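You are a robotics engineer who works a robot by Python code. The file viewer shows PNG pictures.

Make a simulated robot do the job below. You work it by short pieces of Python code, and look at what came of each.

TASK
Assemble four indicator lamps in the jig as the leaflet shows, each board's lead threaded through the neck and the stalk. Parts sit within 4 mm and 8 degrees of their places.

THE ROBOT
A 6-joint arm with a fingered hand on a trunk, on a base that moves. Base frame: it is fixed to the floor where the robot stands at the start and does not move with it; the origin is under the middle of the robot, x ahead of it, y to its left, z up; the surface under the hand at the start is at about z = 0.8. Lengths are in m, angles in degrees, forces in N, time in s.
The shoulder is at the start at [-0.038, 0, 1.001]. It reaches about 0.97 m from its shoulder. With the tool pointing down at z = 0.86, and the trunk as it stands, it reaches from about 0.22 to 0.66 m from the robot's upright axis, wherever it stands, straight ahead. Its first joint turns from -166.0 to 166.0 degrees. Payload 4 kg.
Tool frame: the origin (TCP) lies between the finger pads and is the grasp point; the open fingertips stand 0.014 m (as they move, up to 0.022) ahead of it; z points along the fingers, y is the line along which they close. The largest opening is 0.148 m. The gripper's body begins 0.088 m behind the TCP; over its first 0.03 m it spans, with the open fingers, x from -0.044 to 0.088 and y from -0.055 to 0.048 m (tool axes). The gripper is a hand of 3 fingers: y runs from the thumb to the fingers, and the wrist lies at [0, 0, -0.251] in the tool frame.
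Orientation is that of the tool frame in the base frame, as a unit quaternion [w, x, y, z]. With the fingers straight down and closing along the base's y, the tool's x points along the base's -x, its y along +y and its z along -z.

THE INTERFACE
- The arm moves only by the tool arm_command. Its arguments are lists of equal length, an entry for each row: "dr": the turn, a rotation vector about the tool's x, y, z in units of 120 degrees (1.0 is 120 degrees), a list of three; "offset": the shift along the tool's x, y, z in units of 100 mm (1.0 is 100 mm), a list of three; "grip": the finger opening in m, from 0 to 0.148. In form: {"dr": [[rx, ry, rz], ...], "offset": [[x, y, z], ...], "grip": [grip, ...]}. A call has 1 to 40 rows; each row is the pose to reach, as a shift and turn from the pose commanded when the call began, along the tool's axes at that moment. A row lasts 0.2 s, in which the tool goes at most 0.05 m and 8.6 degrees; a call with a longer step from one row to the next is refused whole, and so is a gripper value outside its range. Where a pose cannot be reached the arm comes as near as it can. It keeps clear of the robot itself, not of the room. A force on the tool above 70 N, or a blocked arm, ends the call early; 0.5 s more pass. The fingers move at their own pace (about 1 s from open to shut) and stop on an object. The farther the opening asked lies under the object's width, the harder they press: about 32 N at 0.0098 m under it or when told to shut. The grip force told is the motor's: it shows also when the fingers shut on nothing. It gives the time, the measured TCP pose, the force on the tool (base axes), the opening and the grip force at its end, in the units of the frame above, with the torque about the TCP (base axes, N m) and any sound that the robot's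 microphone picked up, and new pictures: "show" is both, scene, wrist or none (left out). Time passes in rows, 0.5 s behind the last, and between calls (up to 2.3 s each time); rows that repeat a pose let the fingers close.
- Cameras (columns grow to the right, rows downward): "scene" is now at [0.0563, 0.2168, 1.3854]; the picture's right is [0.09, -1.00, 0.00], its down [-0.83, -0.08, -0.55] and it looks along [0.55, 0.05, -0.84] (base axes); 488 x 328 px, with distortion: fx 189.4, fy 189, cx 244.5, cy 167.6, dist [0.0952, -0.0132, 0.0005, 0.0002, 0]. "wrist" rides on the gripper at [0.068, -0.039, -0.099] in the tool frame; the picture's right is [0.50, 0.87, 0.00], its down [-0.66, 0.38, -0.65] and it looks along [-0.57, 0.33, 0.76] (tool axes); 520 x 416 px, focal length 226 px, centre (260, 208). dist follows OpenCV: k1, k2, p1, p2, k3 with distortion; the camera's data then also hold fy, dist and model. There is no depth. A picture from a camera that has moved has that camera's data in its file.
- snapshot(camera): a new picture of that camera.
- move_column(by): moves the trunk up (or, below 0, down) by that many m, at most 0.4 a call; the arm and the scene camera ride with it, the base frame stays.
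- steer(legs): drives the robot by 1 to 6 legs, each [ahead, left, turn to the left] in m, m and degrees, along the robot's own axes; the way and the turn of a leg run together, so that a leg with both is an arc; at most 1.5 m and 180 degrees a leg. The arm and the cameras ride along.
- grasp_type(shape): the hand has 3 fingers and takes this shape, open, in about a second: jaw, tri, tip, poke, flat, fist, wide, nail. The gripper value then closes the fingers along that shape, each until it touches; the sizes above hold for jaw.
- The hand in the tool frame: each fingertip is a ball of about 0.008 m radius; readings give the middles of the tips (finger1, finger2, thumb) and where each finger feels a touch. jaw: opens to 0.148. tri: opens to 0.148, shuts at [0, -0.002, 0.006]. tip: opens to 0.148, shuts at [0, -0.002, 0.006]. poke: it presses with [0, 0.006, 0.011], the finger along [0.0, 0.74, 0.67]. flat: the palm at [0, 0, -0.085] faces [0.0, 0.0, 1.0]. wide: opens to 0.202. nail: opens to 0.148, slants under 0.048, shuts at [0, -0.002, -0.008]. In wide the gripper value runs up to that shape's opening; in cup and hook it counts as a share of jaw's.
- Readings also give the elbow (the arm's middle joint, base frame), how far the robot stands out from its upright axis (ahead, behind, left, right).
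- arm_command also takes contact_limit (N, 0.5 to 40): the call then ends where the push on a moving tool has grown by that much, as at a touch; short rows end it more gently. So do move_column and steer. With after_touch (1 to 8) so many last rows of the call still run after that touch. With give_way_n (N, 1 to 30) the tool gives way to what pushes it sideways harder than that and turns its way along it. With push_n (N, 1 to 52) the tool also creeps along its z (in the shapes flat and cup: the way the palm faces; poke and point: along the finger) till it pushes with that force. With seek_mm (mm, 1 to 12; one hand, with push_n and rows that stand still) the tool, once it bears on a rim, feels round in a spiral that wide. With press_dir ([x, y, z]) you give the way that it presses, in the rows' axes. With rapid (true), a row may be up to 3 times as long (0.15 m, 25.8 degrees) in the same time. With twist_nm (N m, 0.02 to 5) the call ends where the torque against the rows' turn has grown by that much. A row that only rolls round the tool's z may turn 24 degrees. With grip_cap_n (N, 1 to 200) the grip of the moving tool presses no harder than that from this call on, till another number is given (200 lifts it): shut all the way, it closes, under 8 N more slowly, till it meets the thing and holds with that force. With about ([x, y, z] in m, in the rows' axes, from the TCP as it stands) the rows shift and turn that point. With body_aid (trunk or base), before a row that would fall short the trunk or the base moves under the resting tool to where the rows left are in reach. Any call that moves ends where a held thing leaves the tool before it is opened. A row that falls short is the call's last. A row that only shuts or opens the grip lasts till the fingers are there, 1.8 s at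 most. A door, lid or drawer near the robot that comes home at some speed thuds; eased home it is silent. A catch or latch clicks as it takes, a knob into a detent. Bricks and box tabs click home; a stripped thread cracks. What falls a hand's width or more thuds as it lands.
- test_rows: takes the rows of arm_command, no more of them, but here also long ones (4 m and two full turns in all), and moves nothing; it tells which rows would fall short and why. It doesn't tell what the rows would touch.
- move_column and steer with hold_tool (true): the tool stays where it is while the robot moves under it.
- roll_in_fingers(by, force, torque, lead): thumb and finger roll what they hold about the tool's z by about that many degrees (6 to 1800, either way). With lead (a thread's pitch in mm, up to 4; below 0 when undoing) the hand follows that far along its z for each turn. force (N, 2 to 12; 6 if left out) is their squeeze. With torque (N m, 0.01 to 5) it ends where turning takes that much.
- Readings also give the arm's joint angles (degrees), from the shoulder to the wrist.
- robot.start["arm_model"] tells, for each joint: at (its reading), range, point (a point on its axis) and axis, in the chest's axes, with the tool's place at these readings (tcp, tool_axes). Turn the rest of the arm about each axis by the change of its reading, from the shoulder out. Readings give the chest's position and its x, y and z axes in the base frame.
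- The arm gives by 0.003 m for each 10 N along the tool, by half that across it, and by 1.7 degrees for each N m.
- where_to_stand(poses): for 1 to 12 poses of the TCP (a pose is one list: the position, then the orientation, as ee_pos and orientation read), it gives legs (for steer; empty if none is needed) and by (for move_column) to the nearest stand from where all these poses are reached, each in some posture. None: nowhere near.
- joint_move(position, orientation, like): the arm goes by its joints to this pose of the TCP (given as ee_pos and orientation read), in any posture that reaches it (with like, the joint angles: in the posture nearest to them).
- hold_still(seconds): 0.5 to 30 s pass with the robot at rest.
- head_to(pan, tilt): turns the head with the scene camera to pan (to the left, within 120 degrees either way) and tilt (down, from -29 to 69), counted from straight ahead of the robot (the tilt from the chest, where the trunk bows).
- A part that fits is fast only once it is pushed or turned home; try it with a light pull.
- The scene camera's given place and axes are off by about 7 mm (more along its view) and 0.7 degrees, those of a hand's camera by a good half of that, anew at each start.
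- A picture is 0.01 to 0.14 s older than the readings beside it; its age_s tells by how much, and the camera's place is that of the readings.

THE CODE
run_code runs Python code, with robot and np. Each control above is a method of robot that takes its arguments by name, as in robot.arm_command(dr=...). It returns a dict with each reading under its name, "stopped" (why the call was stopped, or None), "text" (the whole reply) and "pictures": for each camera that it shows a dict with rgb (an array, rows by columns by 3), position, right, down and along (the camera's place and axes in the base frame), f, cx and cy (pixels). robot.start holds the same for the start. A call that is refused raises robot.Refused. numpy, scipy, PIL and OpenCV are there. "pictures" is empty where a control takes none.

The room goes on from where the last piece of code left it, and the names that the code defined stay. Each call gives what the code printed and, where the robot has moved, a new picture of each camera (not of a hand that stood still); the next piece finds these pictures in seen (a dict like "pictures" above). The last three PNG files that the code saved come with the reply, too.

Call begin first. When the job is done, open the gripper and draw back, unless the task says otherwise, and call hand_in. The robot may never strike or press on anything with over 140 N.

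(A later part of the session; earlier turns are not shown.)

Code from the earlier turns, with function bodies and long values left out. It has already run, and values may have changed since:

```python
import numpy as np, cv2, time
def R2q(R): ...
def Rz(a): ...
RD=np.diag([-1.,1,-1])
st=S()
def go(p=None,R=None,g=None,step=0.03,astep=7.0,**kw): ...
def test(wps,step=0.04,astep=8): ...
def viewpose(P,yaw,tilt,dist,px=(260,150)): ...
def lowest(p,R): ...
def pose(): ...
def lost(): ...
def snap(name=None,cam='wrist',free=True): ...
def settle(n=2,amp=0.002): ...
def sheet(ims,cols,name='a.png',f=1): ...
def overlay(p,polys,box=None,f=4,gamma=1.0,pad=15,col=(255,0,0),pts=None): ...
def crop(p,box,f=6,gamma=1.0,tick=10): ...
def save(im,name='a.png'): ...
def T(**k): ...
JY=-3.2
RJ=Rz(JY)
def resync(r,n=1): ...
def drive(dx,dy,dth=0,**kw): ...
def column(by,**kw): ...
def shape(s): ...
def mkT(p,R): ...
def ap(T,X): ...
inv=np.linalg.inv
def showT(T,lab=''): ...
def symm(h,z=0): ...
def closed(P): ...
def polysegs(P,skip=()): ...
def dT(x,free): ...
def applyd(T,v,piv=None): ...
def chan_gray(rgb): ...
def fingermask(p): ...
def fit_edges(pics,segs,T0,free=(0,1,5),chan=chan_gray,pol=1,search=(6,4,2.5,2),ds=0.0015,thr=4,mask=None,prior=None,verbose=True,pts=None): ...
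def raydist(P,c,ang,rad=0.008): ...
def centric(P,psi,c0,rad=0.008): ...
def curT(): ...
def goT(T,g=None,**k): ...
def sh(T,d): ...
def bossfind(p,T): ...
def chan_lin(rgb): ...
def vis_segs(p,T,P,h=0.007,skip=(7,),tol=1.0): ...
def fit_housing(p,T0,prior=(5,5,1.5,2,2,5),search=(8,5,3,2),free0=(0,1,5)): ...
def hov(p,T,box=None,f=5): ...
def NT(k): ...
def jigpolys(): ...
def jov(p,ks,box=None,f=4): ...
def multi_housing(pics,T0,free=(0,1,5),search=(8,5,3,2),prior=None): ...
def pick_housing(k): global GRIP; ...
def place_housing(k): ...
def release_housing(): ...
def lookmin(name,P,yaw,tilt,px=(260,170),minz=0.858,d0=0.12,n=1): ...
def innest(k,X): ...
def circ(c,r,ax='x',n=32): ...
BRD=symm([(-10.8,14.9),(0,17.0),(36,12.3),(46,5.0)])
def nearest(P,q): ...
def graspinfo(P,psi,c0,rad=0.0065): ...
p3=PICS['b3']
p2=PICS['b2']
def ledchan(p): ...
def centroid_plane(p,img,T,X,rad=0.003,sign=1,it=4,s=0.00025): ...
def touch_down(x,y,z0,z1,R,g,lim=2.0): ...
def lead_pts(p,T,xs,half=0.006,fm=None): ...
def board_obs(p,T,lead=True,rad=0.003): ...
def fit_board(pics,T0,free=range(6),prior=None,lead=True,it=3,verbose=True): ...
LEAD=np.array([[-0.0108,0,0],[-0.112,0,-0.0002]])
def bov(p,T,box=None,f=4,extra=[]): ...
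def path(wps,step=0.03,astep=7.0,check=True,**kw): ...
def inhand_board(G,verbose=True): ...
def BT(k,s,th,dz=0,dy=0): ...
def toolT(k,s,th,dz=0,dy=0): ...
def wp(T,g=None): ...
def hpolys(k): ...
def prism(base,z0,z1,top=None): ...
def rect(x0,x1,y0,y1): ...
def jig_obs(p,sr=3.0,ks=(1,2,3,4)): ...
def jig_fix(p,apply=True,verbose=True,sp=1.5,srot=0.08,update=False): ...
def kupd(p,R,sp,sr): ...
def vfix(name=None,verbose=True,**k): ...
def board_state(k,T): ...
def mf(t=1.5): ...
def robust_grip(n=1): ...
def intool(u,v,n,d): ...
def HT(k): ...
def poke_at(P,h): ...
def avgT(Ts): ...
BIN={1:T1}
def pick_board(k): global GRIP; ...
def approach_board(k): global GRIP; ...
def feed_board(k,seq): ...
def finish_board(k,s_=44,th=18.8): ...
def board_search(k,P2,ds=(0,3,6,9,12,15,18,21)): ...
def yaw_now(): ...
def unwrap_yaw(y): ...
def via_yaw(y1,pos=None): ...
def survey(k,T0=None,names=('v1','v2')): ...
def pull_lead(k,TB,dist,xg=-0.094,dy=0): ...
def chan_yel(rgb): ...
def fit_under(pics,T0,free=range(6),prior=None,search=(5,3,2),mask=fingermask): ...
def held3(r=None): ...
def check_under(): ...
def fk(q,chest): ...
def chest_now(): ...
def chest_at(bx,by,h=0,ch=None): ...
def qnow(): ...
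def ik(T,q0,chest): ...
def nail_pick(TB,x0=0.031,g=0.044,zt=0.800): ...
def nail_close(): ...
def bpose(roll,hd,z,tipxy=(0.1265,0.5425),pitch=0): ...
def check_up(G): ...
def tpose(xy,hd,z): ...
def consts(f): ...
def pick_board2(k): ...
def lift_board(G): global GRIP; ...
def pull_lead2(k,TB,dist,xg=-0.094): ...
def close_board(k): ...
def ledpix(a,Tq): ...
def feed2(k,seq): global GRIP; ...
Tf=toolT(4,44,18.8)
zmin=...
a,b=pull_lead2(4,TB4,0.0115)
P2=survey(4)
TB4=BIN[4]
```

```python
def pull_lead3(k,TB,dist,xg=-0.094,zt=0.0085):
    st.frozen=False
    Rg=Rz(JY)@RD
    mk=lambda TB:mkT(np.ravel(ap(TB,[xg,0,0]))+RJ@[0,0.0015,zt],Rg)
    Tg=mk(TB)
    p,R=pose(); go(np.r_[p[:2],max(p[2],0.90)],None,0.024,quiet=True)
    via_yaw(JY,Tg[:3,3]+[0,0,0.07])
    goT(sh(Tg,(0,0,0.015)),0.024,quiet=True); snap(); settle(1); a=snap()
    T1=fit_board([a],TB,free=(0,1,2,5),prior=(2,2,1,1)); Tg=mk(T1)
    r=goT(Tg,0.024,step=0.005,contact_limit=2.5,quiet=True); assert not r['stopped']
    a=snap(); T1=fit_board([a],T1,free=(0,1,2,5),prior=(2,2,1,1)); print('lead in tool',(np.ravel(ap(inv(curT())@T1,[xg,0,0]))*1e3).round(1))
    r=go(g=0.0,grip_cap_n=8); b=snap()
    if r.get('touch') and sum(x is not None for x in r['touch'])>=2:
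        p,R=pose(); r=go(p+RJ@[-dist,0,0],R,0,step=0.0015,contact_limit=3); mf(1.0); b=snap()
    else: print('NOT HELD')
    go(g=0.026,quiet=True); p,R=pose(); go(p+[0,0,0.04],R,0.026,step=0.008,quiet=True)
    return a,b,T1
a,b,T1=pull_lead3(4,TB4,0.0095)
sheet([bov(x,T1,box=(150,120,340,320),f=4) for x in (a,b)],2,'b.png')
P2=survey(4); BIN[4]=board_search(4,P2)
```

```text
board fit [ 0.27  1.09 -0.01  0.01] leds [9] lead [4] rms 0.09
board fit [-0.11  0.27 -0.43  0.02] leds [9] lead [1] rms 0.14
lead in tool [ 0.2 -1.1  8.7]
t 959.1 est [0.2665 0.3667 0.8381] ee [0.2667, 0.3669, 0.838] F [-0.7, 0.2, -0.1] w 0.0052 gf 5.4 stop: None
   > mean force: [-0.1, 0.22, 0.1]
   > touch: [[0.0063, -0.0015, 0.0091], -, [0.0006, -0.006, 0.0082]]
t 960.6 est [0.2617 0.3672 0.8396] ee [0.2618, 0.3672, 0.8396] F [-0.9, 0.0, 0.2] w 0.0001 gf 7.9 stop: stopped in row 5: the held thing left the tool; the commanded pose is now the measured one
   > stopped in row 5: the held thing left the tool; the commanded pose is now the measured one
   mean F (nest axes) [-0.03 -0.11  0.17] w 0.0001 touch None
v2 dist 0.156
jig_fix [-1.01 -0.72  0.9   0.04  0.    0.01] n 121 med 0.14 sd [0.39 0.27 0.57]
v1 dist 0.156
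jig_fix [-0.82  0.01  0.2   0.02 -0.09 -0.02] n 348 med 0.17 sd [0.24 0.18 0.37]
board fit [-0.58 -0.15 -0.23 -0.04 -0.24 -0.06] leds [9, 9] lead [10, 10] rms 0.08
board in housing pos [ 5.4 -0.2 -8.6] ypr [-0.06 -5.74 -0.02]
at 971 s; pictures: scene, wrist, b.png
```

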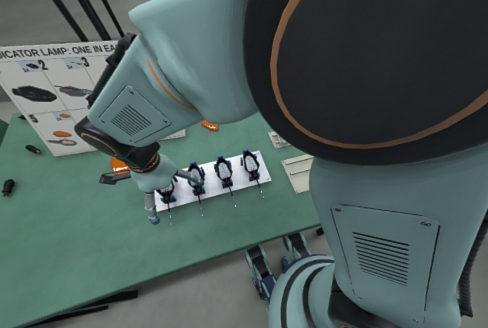

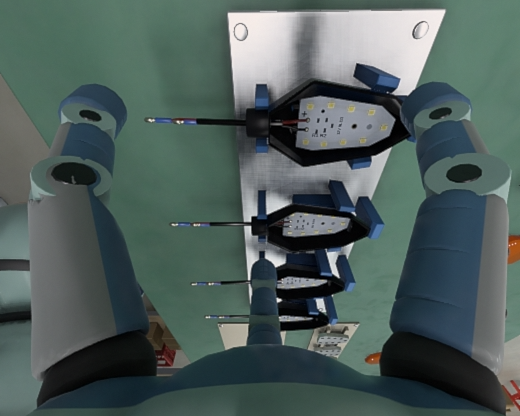

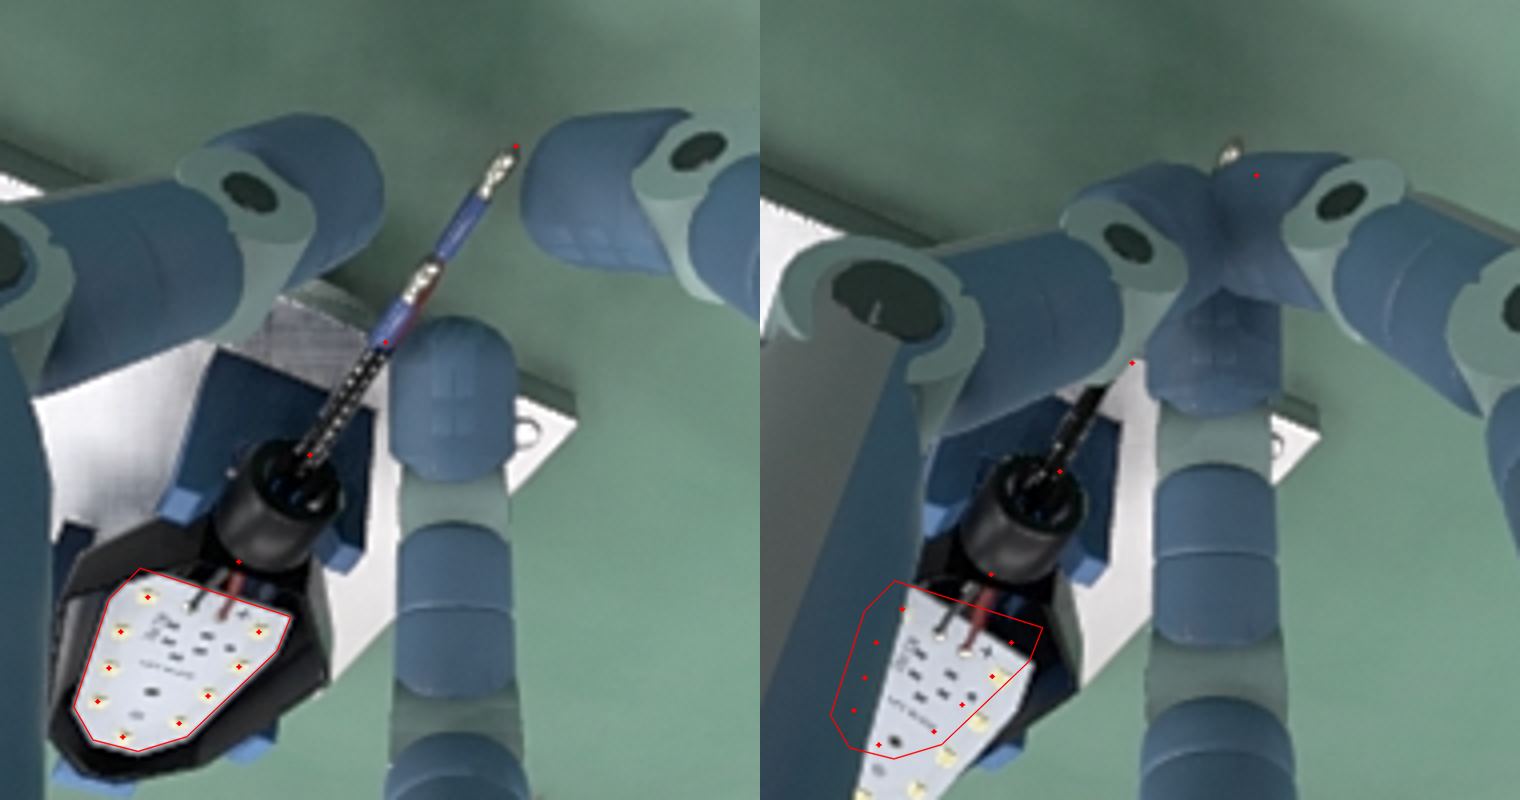

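```python
TB4=BIN[4]
a,b,T1=pull_lead3(4,TB4,0.0055,zt=0.0048)
sheet([bov(x,T1,box=(150,120,340,320),f=4) for x in (a,b)],2,'b.png')
P2=survey(4); BIN[4]=board_search(4,P2)
sheet([overlay(p_,hpolys(4)+[ap(BIN[4],closed(BRD)),ap(BIN[4],LEAD)],f=3,gamma=0.7) for p_ in P2],2)
```

```text
board fit [-0.63  1.09 -0.4   0.07] leds [8] lead [2] rms 0.06
board fit [ 0.12  0.06  0.09 -0.24] leds [9] lead [2] rms 0.11
lead in tool [-0.1 -1.   4.9]
t 979.9 est [0.2614 0.3648 0.8342] ee [0.2615, 0.3652, 0.8344] F [-0.1, -0.1, -0.2] w 0.0017 gf 8.0 stop: None
   > mean force: [0.08, -0.06, -0.02]
NOT HELD
v2 dist 0.156
jig_fix [-1.2  -0.93  1.06  0.03  0.02  0.  ] n 137 med 0.16 sd [0.3  0.23 0.55]
v1 dist 0.156
jig_fix [-0.26  0.07 -0.34 -0.02 -0.09 -0.12] n 342 med 0.14 sd [0.23 0.17 0.33]
board fit [-0.54  2.04  1.17 -2.68 -0.22  1.79] leds [6, 6] lead [5, 6] rms 1.9
board in housing pos [17.3  2.  -7.2] ypr [ 2.06 -5.82 -2.68]
at 990 s; pictures: scene, wrist, b.png, a.png
```

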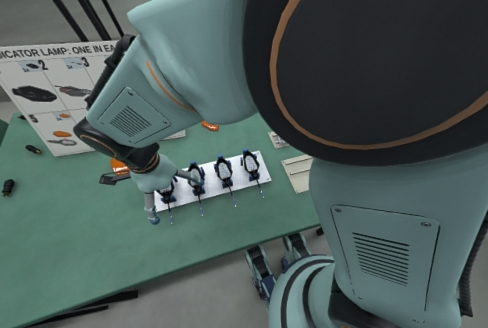

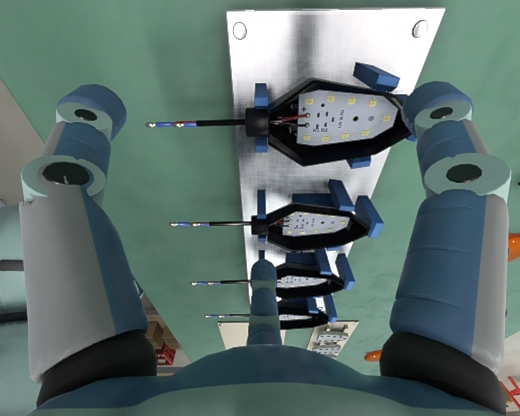

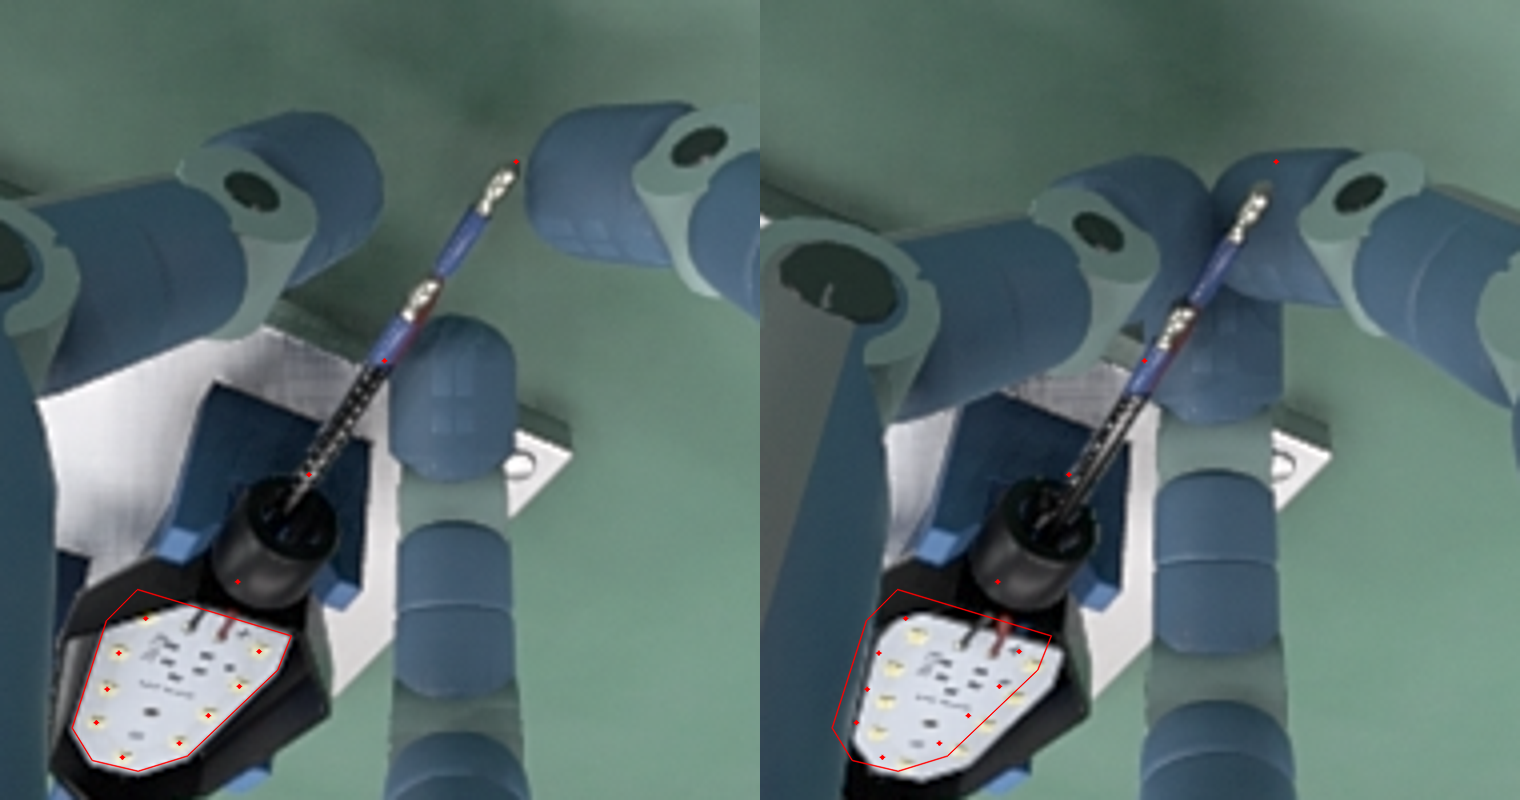

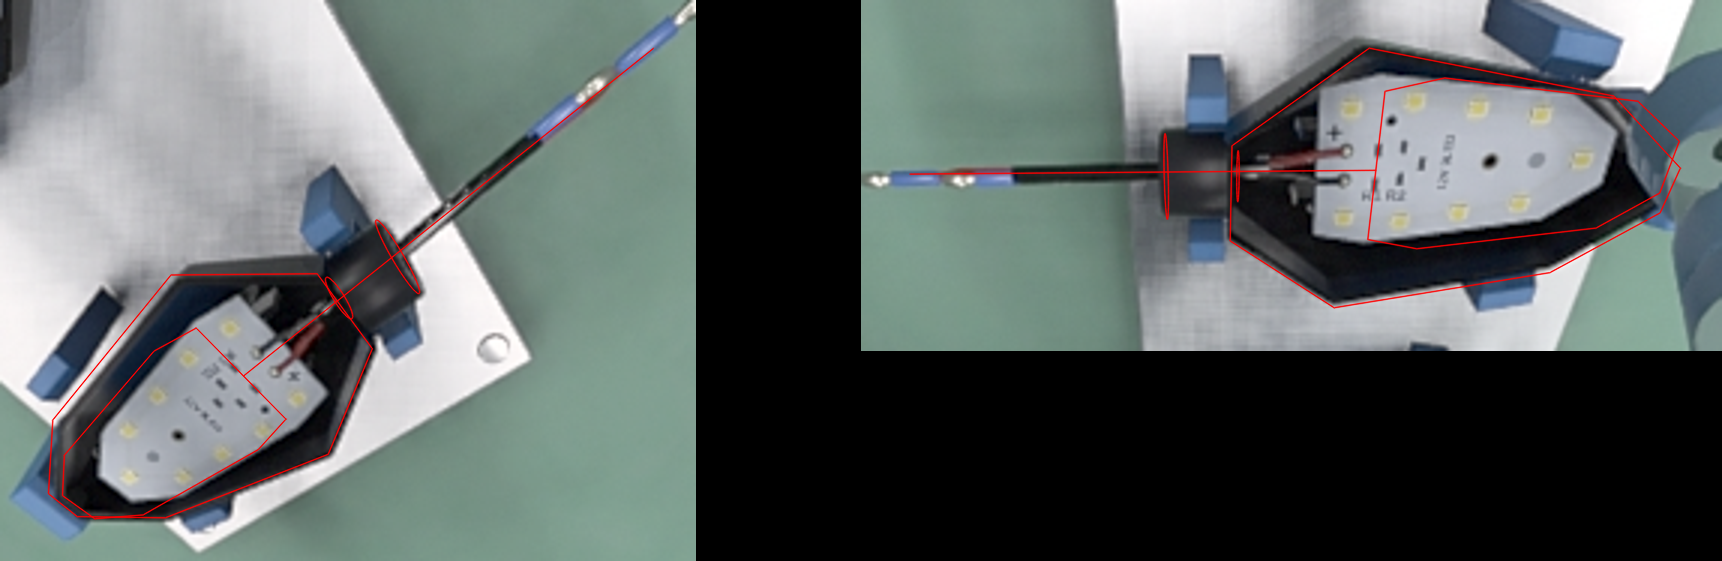

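```python
TB4=fit_board(P2,TB4,prior=(3,3,2,3,3,3)); showT(inv(HT(4))@TB4)
d=(inv(HT(4))@TB4)[0,3]-0.0003
a,b,T1=pull_lead3(4,TB4,d,zt=0.0068)
sheet([bov(x,T1,box=(150,120,340,320),f=4) for x in (a,b)],2,'b.png')
P2=survey(4); BIN[4]=board_search(4,P2)
sheet([overlay(p_,hpolys(4)+[ap(BIN[4],closed(BRD)),ap(BIN[4],LEAD)],f=3,gamma=0.7) for p_ in P2],2)
```

```text
board fit [ 0.16  2.78  0.05 -0.11 -0.05  3.28] leds [9, 9] lead [9, 10] rms 0.11
 pos [ 5.4  2.6 -8.6] ypr [ 3.23 -5.79 -0.13]
board fit [-0.15  0.53  0.06  0.13] leds [9] lead [0] rms 0.06
board fit [-0.19 -0.28 -0.79 -0.19] leds [9] lead [1] rms 0.07
lead in tool [ 0.4 -1.4  7.6]
t 998.2 est [0.2621 0.3614 0.8365] ee [0.2634, 0.3608, 0.837] F [-0.4, 0.2, -0.4] w 0.0027 gf 8.1 stop: None
   > mean force: [0.2, -0.03, 0.01]
   > touch: [[0.003, 0.0009, 0.0037], [-0.0039, 0.0007, 0.0039], [0.0, -0.005, 0.0022]]
t 999.4 est [0.2572 0.3618 0.8366] ee [0.2584, 0.362, 0.8368] F [0.3, -0.5, -0.2] w 0.0001 gf 8.0 stop: None
   mean F (nest axes) [-0.17 -0.05  0.15] w 0.0001 touch None
v2 dist 0.156
jig_fix [-1.24 -0.79  0.96  0.02  0.04 -0.02] n 151 med 0.17 sd [0.3  0.21 0.51]
v1 dist 0.156
jig_fix [-0.91  0.27  0.23  0.07 -0.08 -0.01] n 372 med 0.15 sd [0.24 0.21 0.34]
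board fit [ 0.42 -1.04 -0.3  -0.25  0.14  1.91] leds [9, 9] lead [12, 12] rms 0.13
board in housing pos [  0.5  -1.  -10.1] ypr [ 1.91  0.13 -0.26]
at 1010 s; pictures: scene, wrist, b.png, a.png
```

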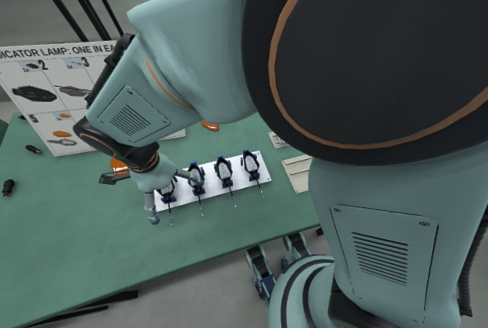

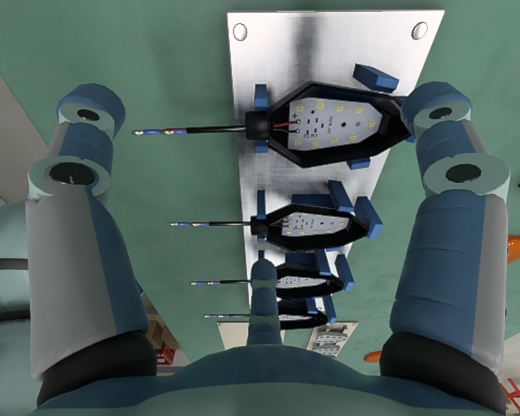

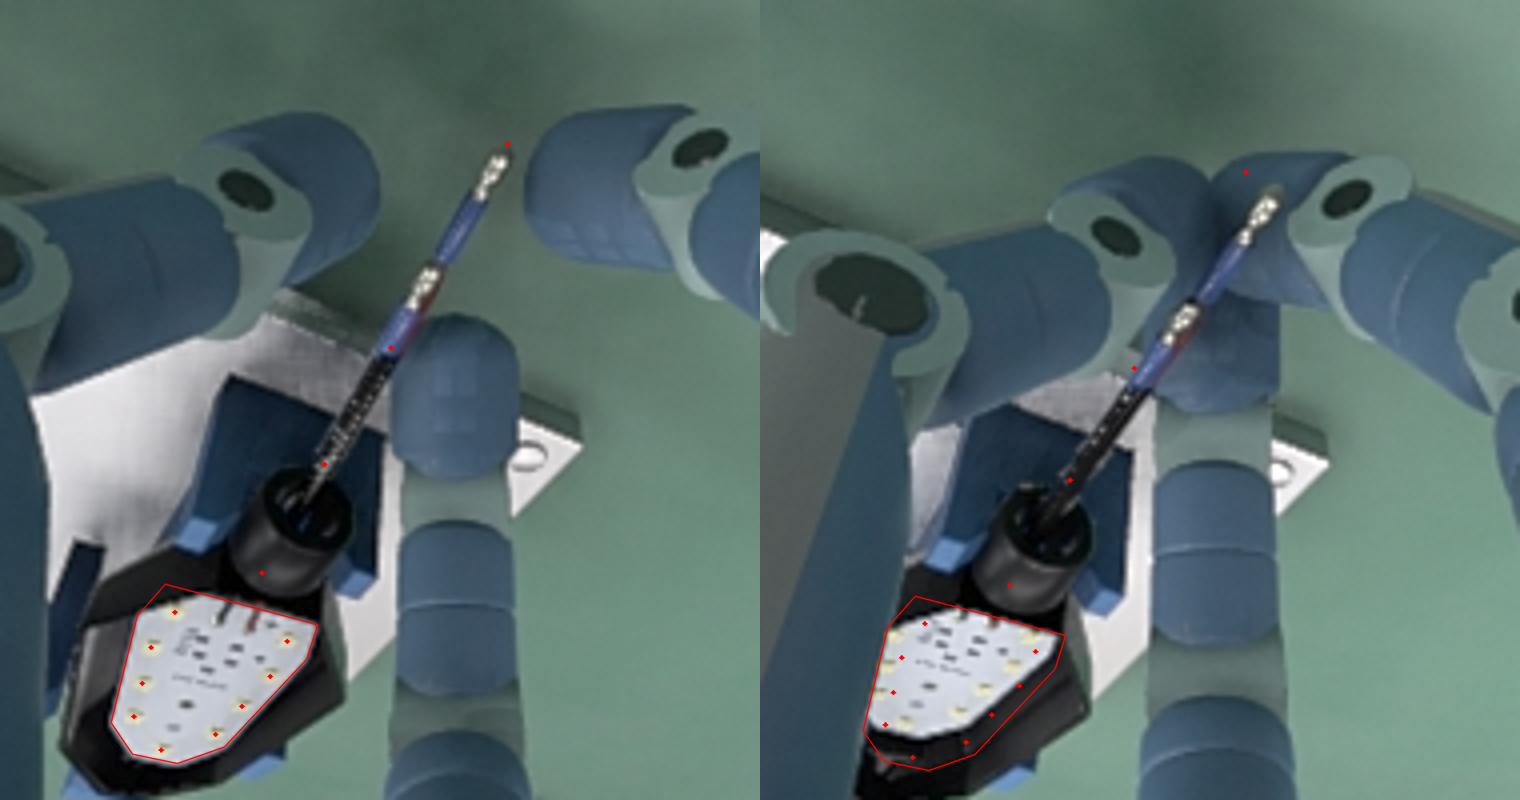

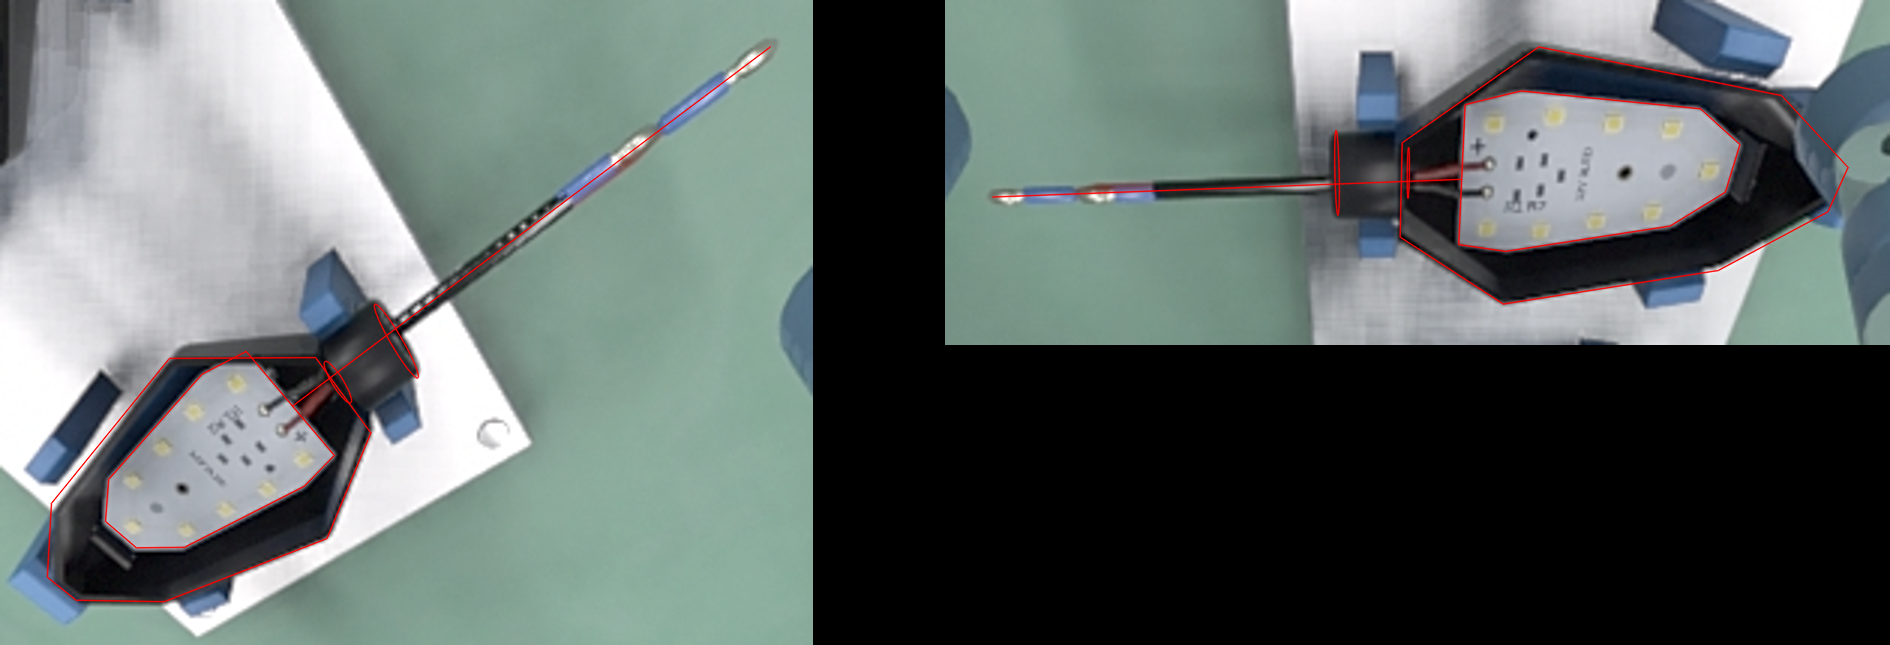

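```python
for P in [(0.755,0.04),(0.532,0.788),(0.67,0.75),(0.84,0.80),(0.665,-0.10)]:
    r=robot.where_to_stand(poses=[[P[0],P[1],0.815]+list(map(float,R2q(Rz(-180)@RD)))])
    print(P,r['text'])
for h in (-0.15,-0.1,-0.05,0,0.08,0.16):
    try: showT(chest_at(0,0,h),str(h))
    except Exception as e: print(e, chest_at(0,0,h))
print(robot.start['arm_model']); print(st.r['text'])
```

```text
(0.755, 0.04) legs: [[0.15, 0.0, 0.0]]
by: -0.1
(0.532, 0.788) legs: [[0.15, 0.375, 0.0]]
by: -0.1
(0.67, 0.75) legs: [[0.15, 0.45, 0.0]]
by: -0.1
(0.84, 0.8) legs: [[1.125, 0.375, 0.0]]
by: -0.1
(0.665, -0.1) legs: [[0.15, 0.0, 0.0]]
by: -0.1
-0.15 pos [ -63.4   -1.2 1006.9] ypr [-0.36 11.3  -0.  ]
-0.1 pos [ -63.4   -1.3 1006.9] ypr [-0.31 11.3  -0.  ]
-0.05 pos [ -63.4   -1.3 1006.9] ypr [-0.26 11.3  -0.  ]
0 pos [ -63.4   -1.4 1006.9] ypr [-0.21 11.3  -0.  ]
0.08 pos [ -63.4   -1.5 1006.9] ypr [-0.13 11.3  -0.  ]
0.16 pos [ -63.4   -1.5 1006.9] ypr [-0.05 11.3  -0.  ]
{'at': [-21.31, 0.71, 0.0, 88.45, -4.16, 80.31, -68.35], 'range': [[-164.0, 164.0], [-84.0, 118.0], [0.0, 0.0], [2.0, 147.0], [-164.0, 164.0], [-115.0, 115.0], [-172.0, 172.0]], 'point': [[0.03, 0.0, -0.1675], [0.03, 0.0, 0.0], [0.0313, 0.0005, 0.1123], [0.0697, 0.0155, 0.3739], [0.1722, 0.0555, 0.4135], [0.3911, 0.1409, 0.417], [0.4049, 0.1409, 0.3483]], 'axis': [[0.0, 0.0, -1.0], [-0.3635, 0.9316, 0.0], [0.0, 0.0, 0.0], [-0.3635, 0.9316, 0.0], [0.9315, 0.3634, 0.0147], [-0.3615, 0.9295, -0.0726], [0.1963, -0.0002, -0.9806]], 'slides': [False, False, False, False, False, False, False], 'tcp': [0.4403, 0.1408, 0.1712], 'tool_axes': [[-0.9806, 0.0002, -0.1963], [0.0002, 1.0, -0.0002], [0.1963, -0.0002, -0.9806]]}
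time: 1010.4
ee_pos: [0.3227, 0.3384, 0.8828]
orientation: [-0.001, 0.881, 0.473, 0.001]
contact_force: [0.2, 0.6, -0.4]
torque: [0.02, -0.01, 0.03]
width: 0.1478
gripper_force: 0.1
shape: jaw
fingertips: [[0.0716, 0.0406, 0.0054], [-0.0706, 0.0414, 0.0064], [-0.0005, -0.0828, 0.0063]]
joint angles: [-43.4, 15.1, 0.0, 107.0, -10.1, 50.0, 83.0]
elbow: [0.1344, 0.1222, 1.3264]
joints allow a turn about the tool's z of: [90.0, -250.0]
trunk travel left (down, up): [-0.15, 0.167]
robot x, y, heading: [0.0008, 0.033, 0.3]
stands out: [0.405, 0.316, 0.417, 0.26]
chest position: [-0.0626, 0.0313, 1.0069]
chest axes: [[0.9806, 0.0015, -0.1959], [-0.0016, 1.0, 0.0], [0.1959, 0.0004, 0.9806]]
head pan, tilt: [-20.1, 59.9]
at 1010 s; pictures: scene, wrist
```

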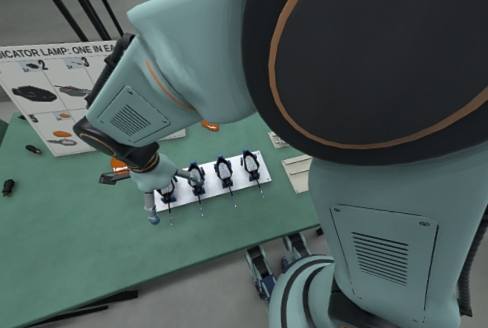

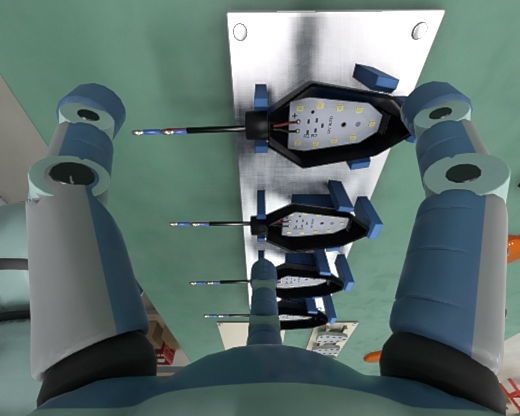

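```python
st.frozen=False
p,R=pose(); go(np.r_[p[:2],0.97],R,quiet=True)
pv,Rv=viewpose((0.05,0.03,0.75),-120,-25,0.62,(260,120)); print(pv,lowest(pv,Rv))
t=test([(np.array([0.2,0.5,0.99]),Rz(-120)@RD,None),(pv,Rv,None)]); print(t)
if t.startswith('every') and lowest(pv,Rv)>0.84:
    path([(np.array([0.2,0.5,0.99]),Rz(-120)@RD,None),(pv,Rv,None)]); a=snap('body')
    L=[np.array([[x,0.033,0.3],[x,0.033,1.1]]) for x in (-0.2,-0.1,0,0.1,0.2)]+[np.array([[-0.3,0.033,z],[0.3,0.033,z]]) for z in (0.5,0.6,0.7,0.8,0.9,1.0)]
    save(overlay(a,L,box=(0,0,520,416),f=3))
```

```text
[0.0501 0.3537 1.1353] 1.1034889555315592
would fall short: row 8, 9, 10, 11, 12, 13 (row 8: the arm would meet the robot's body; short by 0.012 m and 1.0 degrees; no clear posture reaches the last pose from here; it does with the base 0.0 m ahead and 0.1 to the left and the trunk moved by 0.15; with body_aid the robot looks for a place from which the rows are in reach)
fingertips at the last pose, as now bent (base frame): [[0.121, 0.388, 1.112], [0.05, 0.276, 1.164], [-0.022, 0.387, 1.111]]
at 1011 s; pictures: scene, wrist
```

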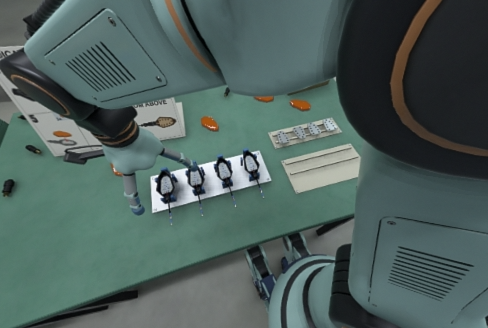

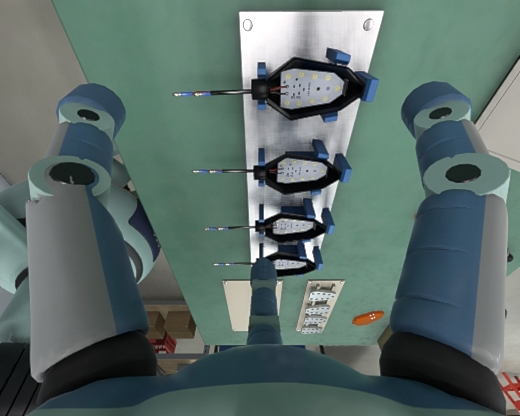

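```python
Rv=viewpose((0.05,0.03,0.75),-120,-35,0.62,(260,120))[1]; pv=np.array([0.06,0.50,0.90])
w_=[(np.array([0.2,0.52,0.97]),Rz(-120)@RD,None),(pv,Rv,None)]
t=test(w_); print(t,lowest(pv,Rv))
if t.startswith('every'):
    path(w_); a=snap('body')
    L=[np.array([[x,0.033,0.3],[x,0.033,1.1]]) for x in (-0.2,-0.1,0,0.1,0.2)]+[np.array([[-0.3,0.033,z],[0.3,0.033,z]]) for z in (0.5,0.6,0.7,0.8,0.9,1.0)]
    save(overlay(a,L,box=(0,0,520,416),f=3))
```

```text
every row is in reach
fingertips at the last pose, as now bent (base frame): [[0.131, 0.529, 0.871], [0.06, 0.428, 0.941], [-0.012, 0.529, 0.87]] 0.8625334138763852
t 1014.6 est [0.059  0.4995 0.8999] ee [0.0587, 0.4993, 0.8999] F [-0.1, -0.1, -0.4] w 0.1478 gf 0.0 stop: None
at 1015 s; pictures: scene, wrist, a.png
```

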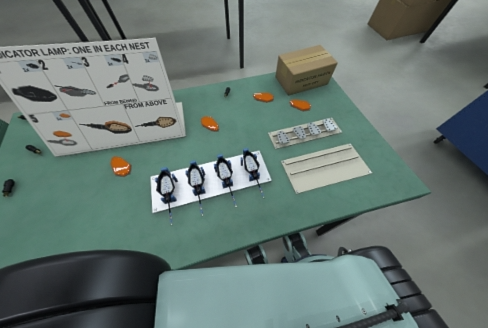

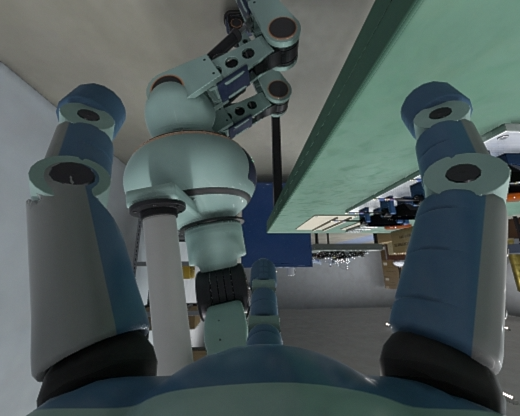

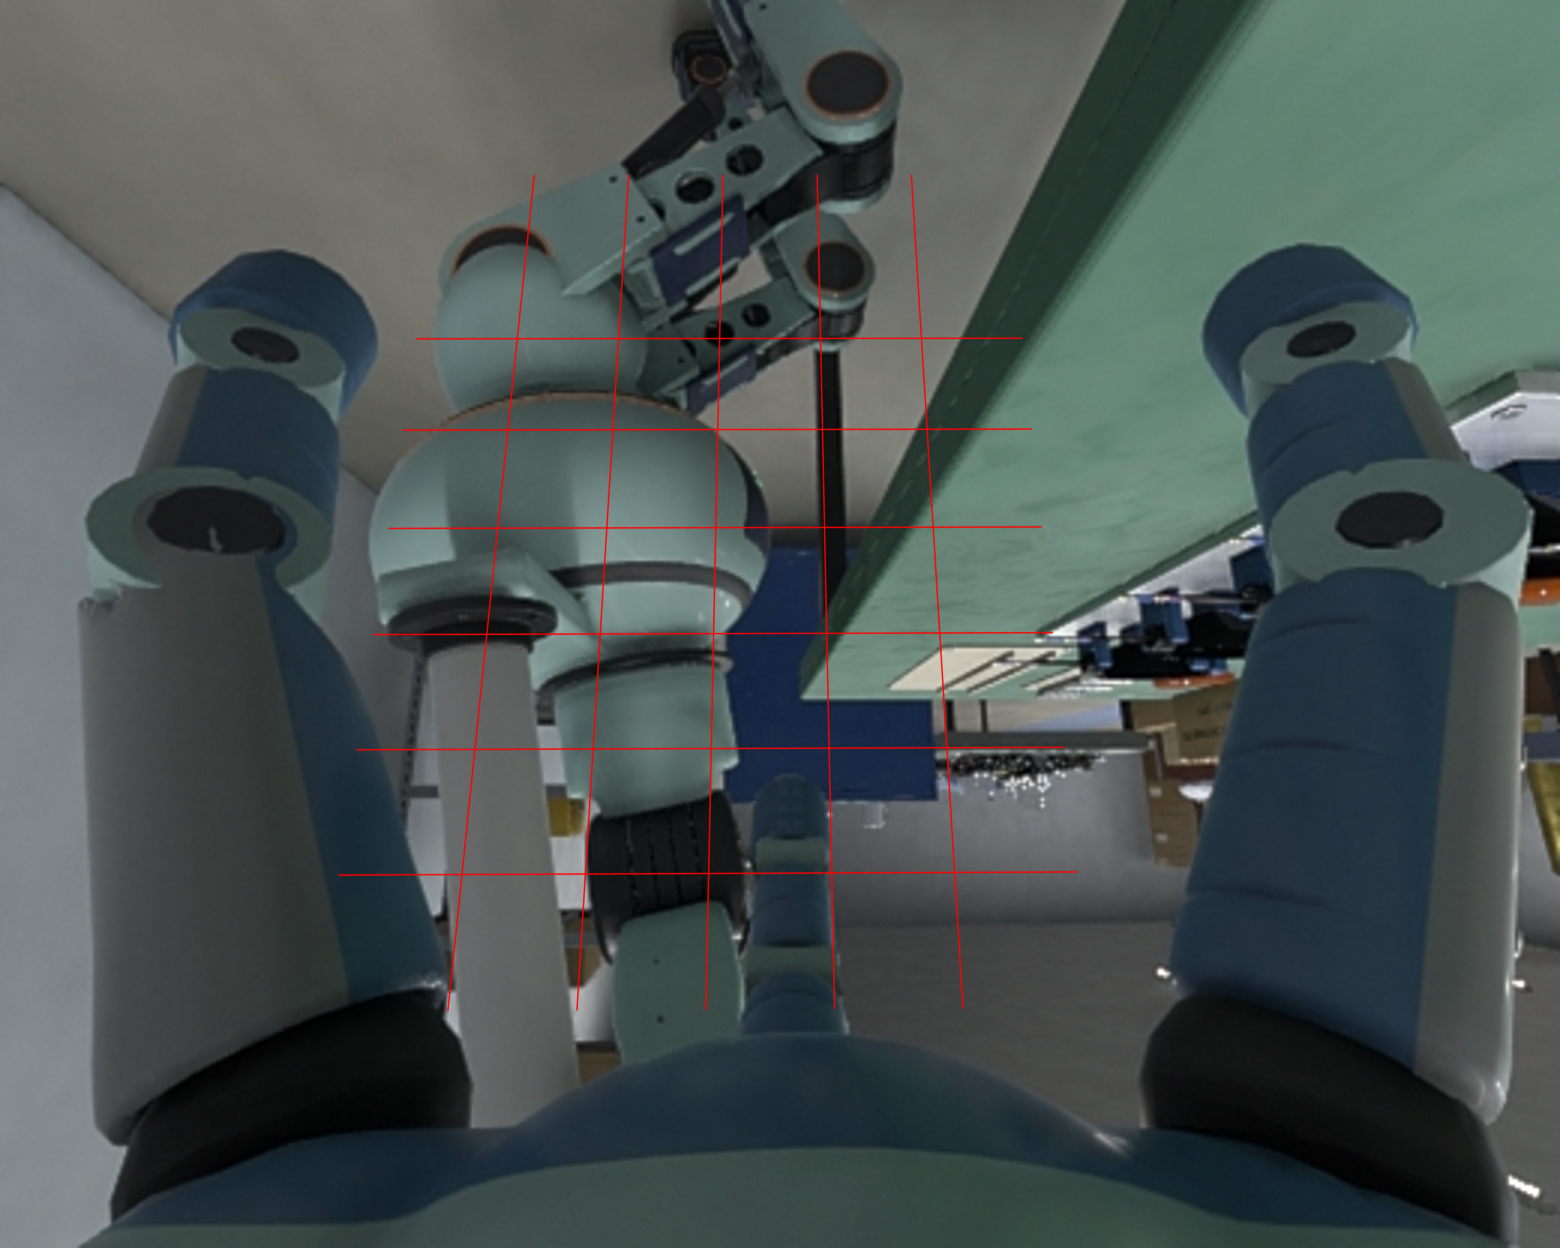

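```python
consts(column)
def bodyshot(name):
    a=snap(name); bx,by=st.r['robot x, y, heading'][:2]
    L=[np.array([[x,by,0.3],[x,by,1.1]]) for x in (-0.2,-0.1,0,0.1,0.2)]+[np.array([[-0.3,by,z],[0.3,by,z]]) for z in (0.5,0.6,0.7,0.8,0.9,1.0)]
    return overlay(a,L,box=(110,0,340,360),f=3)
ims=[]
for by in (-0.07,-0.07):
    r=robot.move_column(by=by,hold_tool=True); resync(r); print(r['stopped'],r['chest position'],r['chest axes'][0],r['stands out'],r['ee_pos'],r['trunk travel left (down, up)']); ims.append(bodyshot('b'))
sheet(ims,2)
```

```text
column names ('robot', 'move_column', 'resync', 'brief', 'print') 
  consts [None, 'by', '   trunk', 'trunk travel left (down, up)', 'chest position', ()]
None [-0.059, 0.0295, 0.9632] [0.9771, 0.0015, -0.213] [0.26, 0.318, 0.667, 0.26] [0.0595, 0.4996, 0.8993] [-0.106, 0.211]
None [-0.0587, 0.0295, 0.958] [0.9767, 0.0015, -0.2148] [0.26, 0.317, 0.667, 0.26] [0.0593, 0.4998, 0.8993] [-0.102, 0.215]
at 1016 s; pictures: scene, wrist, a.png
```

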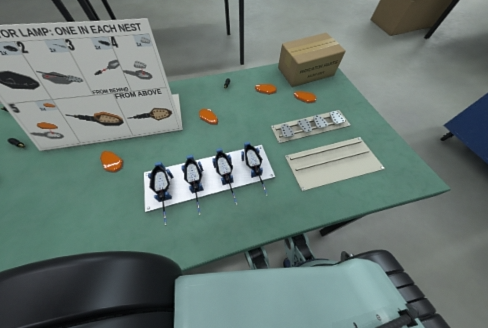

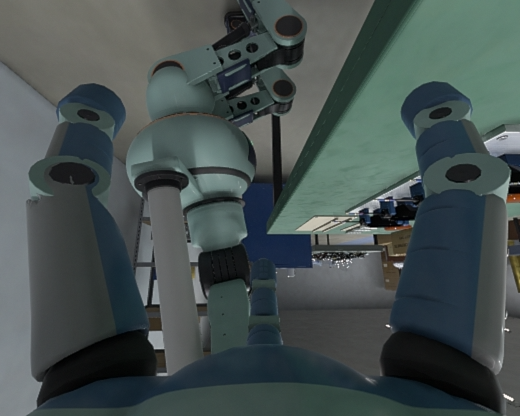

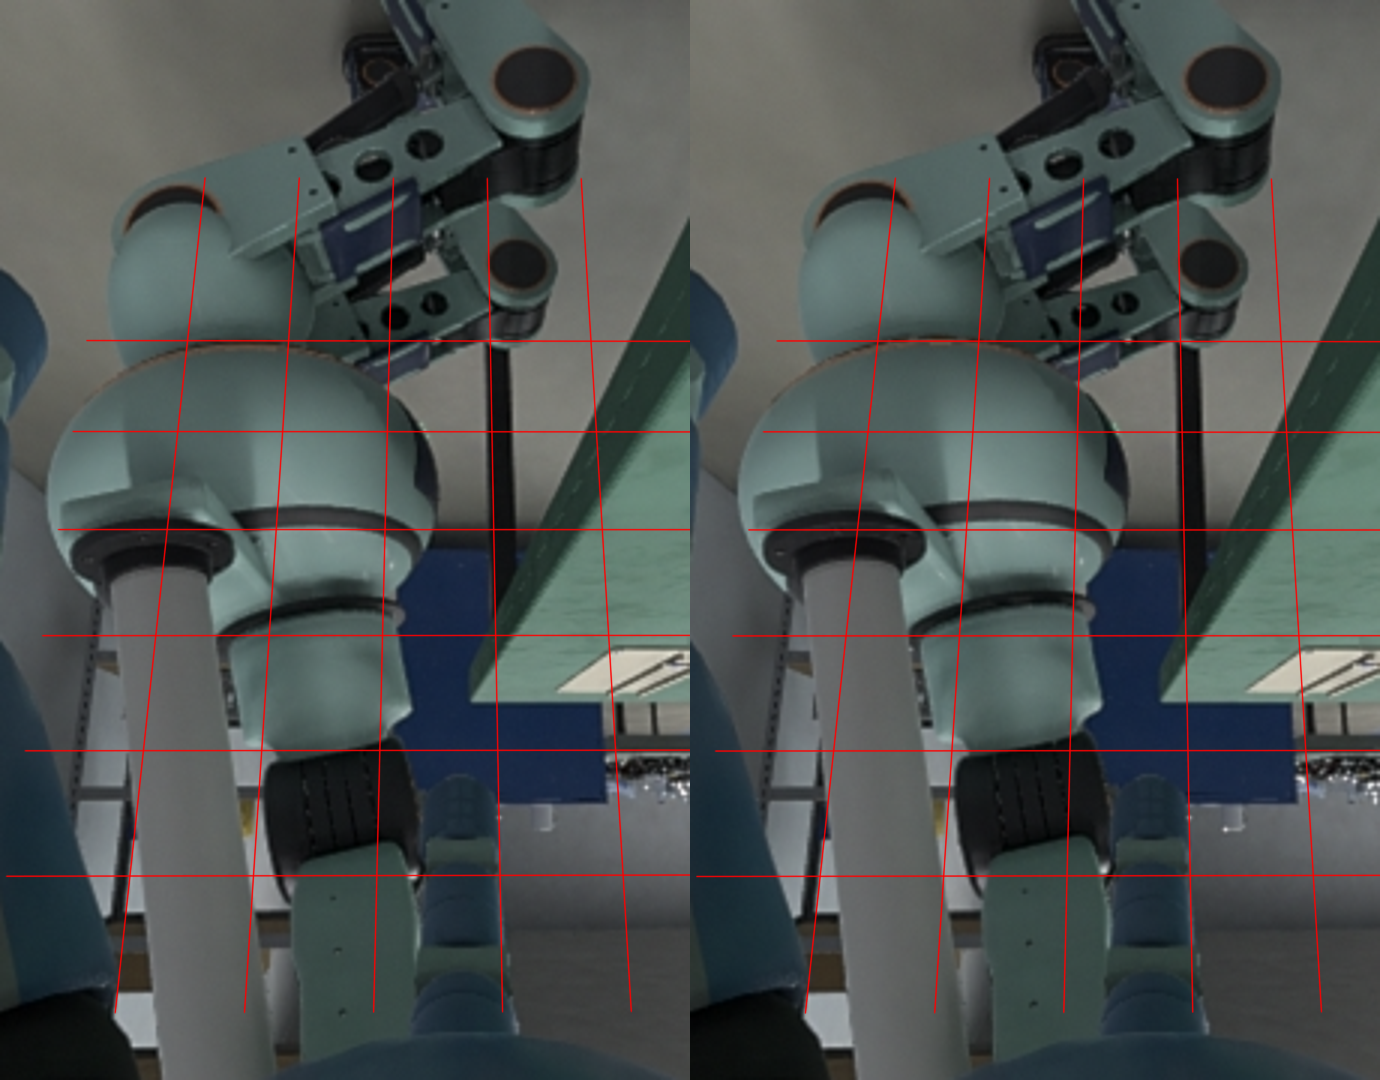

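```python
path([(np.array([0.2,0.48,0.97]),Rz(-120)@RD,None),(np.array([0.36,0.2,0.97]),Rz(-70)@RD,None),(np.array([0.42,0.03,0.97]),Rz(-30)@RD,None)])
drive(0.05,0)
print(st.r['chest position'])
P=np.array([0.755,0.04,0.808])
p1=lookmin('s4a',P,-30,0,px=(260,150),minz=0.84)
p2=lookmin('s4b',P,25,0,px=(260,150),minz=0.84)
p3=lookmin('s4c',P,-85,0,px=(260,150),minz=0.84)
sheet([crop(p_,(190,90,330,210),f=4,gamma=0.6) for p_ in (p1,p2,p3) if p_],3)
```

```text
Traceback (most recent call last):
  File "code147", line 1, in <module>
    path([(np.array([0.2,0.48,0.97]),Rz(-120)@RD,None),(np.array([0.36,0.2,0.97]),Rz(-70)@RD,None),(np.array([0.42,0.03,0.97]),Rz(-30)@RD,None)])
    ~~~~^^^^^^^^^^^^^^^^^^^^^^^^^^^^^^^^^^^^^^^^^^^^^^^^^^^^^^^^^^^^^^^^^^^^^^^^^^^^^^^^^^^^^^^^^^^^^^^^^^^^^^^^^^^^^^^^^^^^^^^^^^^^^^^^^^^^^^^^^
  File "code51", line 6, in path
    if not t.startswith('every'): raise RuntimeError(t)
                                  ^^^^^^^^^^^^^^^^^^^^^
RuntimeError: would fall short: row 1, 2, 3, 4, 5, 6, 7, 8, 9, 10, 11, 12, 13, 14, 15, 16, 17, 18, 19, 20, 21, 22, 23, 24 (row 1: the arm would meet the robot's body; short by 0.027 m and 6.0 degrees; another posture of the arm reaches the last pose; with body_aid the robot looks for a place from which the rows are in reach)
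fingertips at the last pose, as now bent (base frame): [[0.379, 0.1, 0.965], [0.502, 0.029, 0.965], [0.378, -0.042, 0.965]]
at 1016 s; pictures: scene, wrist
```

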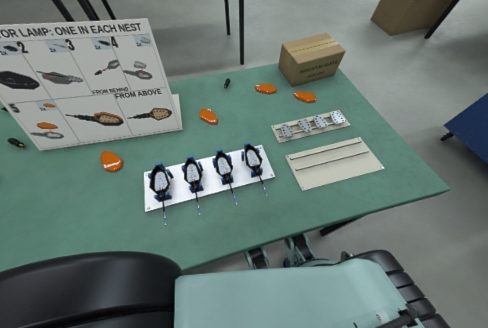

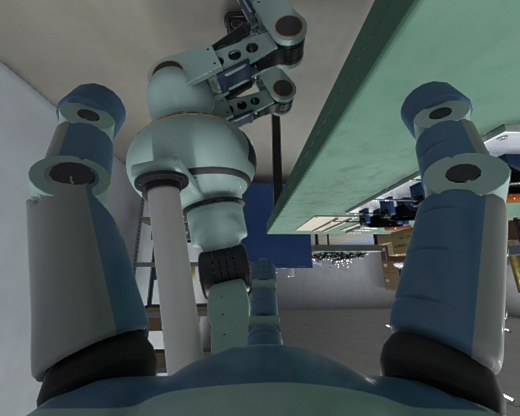

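```python
p,R=pose()
for w_ in ([(np.array([0.12,0.5,0.89]),R,None),(np.array([0.22,0.50,0.89]),R,None),(np.array([0.27,0.48,0.91]),Rz(-120)@RD,None),(np.array([0.36,0.36,0.92]),Rz(-100)@RD,None),(np.array([0.42,0.03,0.93]),Rz(-30)@RD,None)],):
    t=test(w_); print(t)
if t.startswith('every'): path(w_)
```

```text
every row is in reach
fingertips at the last pose, as now bent (base frame): [[0.379, 0.1, 0.925], [0.502, 0.029, 0.925], [0.378, -0.043, 0.925]]
t 1022.9 est [0.42   0.0293 0.9302] ee [0.42, 0.0292, 0.9302] F [-0.7, -0.4, 0.3] w 0.1478 gf 0.1 stop: None
at 1023 s; pictures: scene, wrist
```

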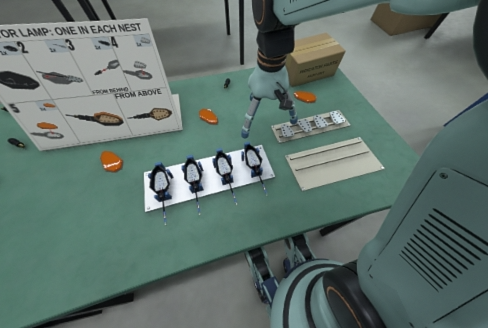

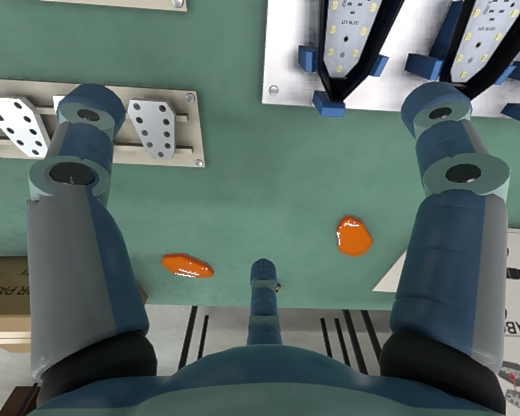

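```python
drive(0.05,0)
print(st.r['chest position'])
P=np.array([0.755,0.04,0.808])
for nm,yaw,tilt in (('s4a',-30,-10),('s4b',15,-10),('s4c',-75,-10)):
    p_,R_=viewpose(P,yaw,tilt,0.19,(260,130)); print(p_,lowest(p_,R_),test([(p_,R_,None)])[:150])
```

```text
t 1024.0 est [0.4691 0.0289 0.9293] ee [0.4697, 0.0281, 0.9299] F [0.3, -0.1, 0.4] w 0.1478 gf 0.1 stop: None
   base [0.0524, 0.0292, 0.1]
[-0.0078, 0.031, 0.9579]
[0.7486 0.0406 0.8865] 0.8644946835846137 every row is in reach
fingertips at the last pose, as now bent (base frame): [[0.71, 0.112, 0.875], [0.831, 0.04, 0.896], [0.709, -0.031, 0.874]]
[0.75   0.0359 0.8865] 0.8644946835846137 every row is in reach
fingertips at the last pose, as now bent (base frame): [[0.673, 0.058, 0.875], [0.808, 0.094, 0.896], [0.773, -0.043, 0.874]]
[0.7509 0.045  0.8865] 0.8644946835846137 every row is in reach
fingertips at the last pose, as now bent (base frame): [[0.774, 0.123, 0.875], [0.809, -0.013, 0.896], [0.672, 0.022, 0.874]]
at 1024 s; pictures: scene, wrist
```

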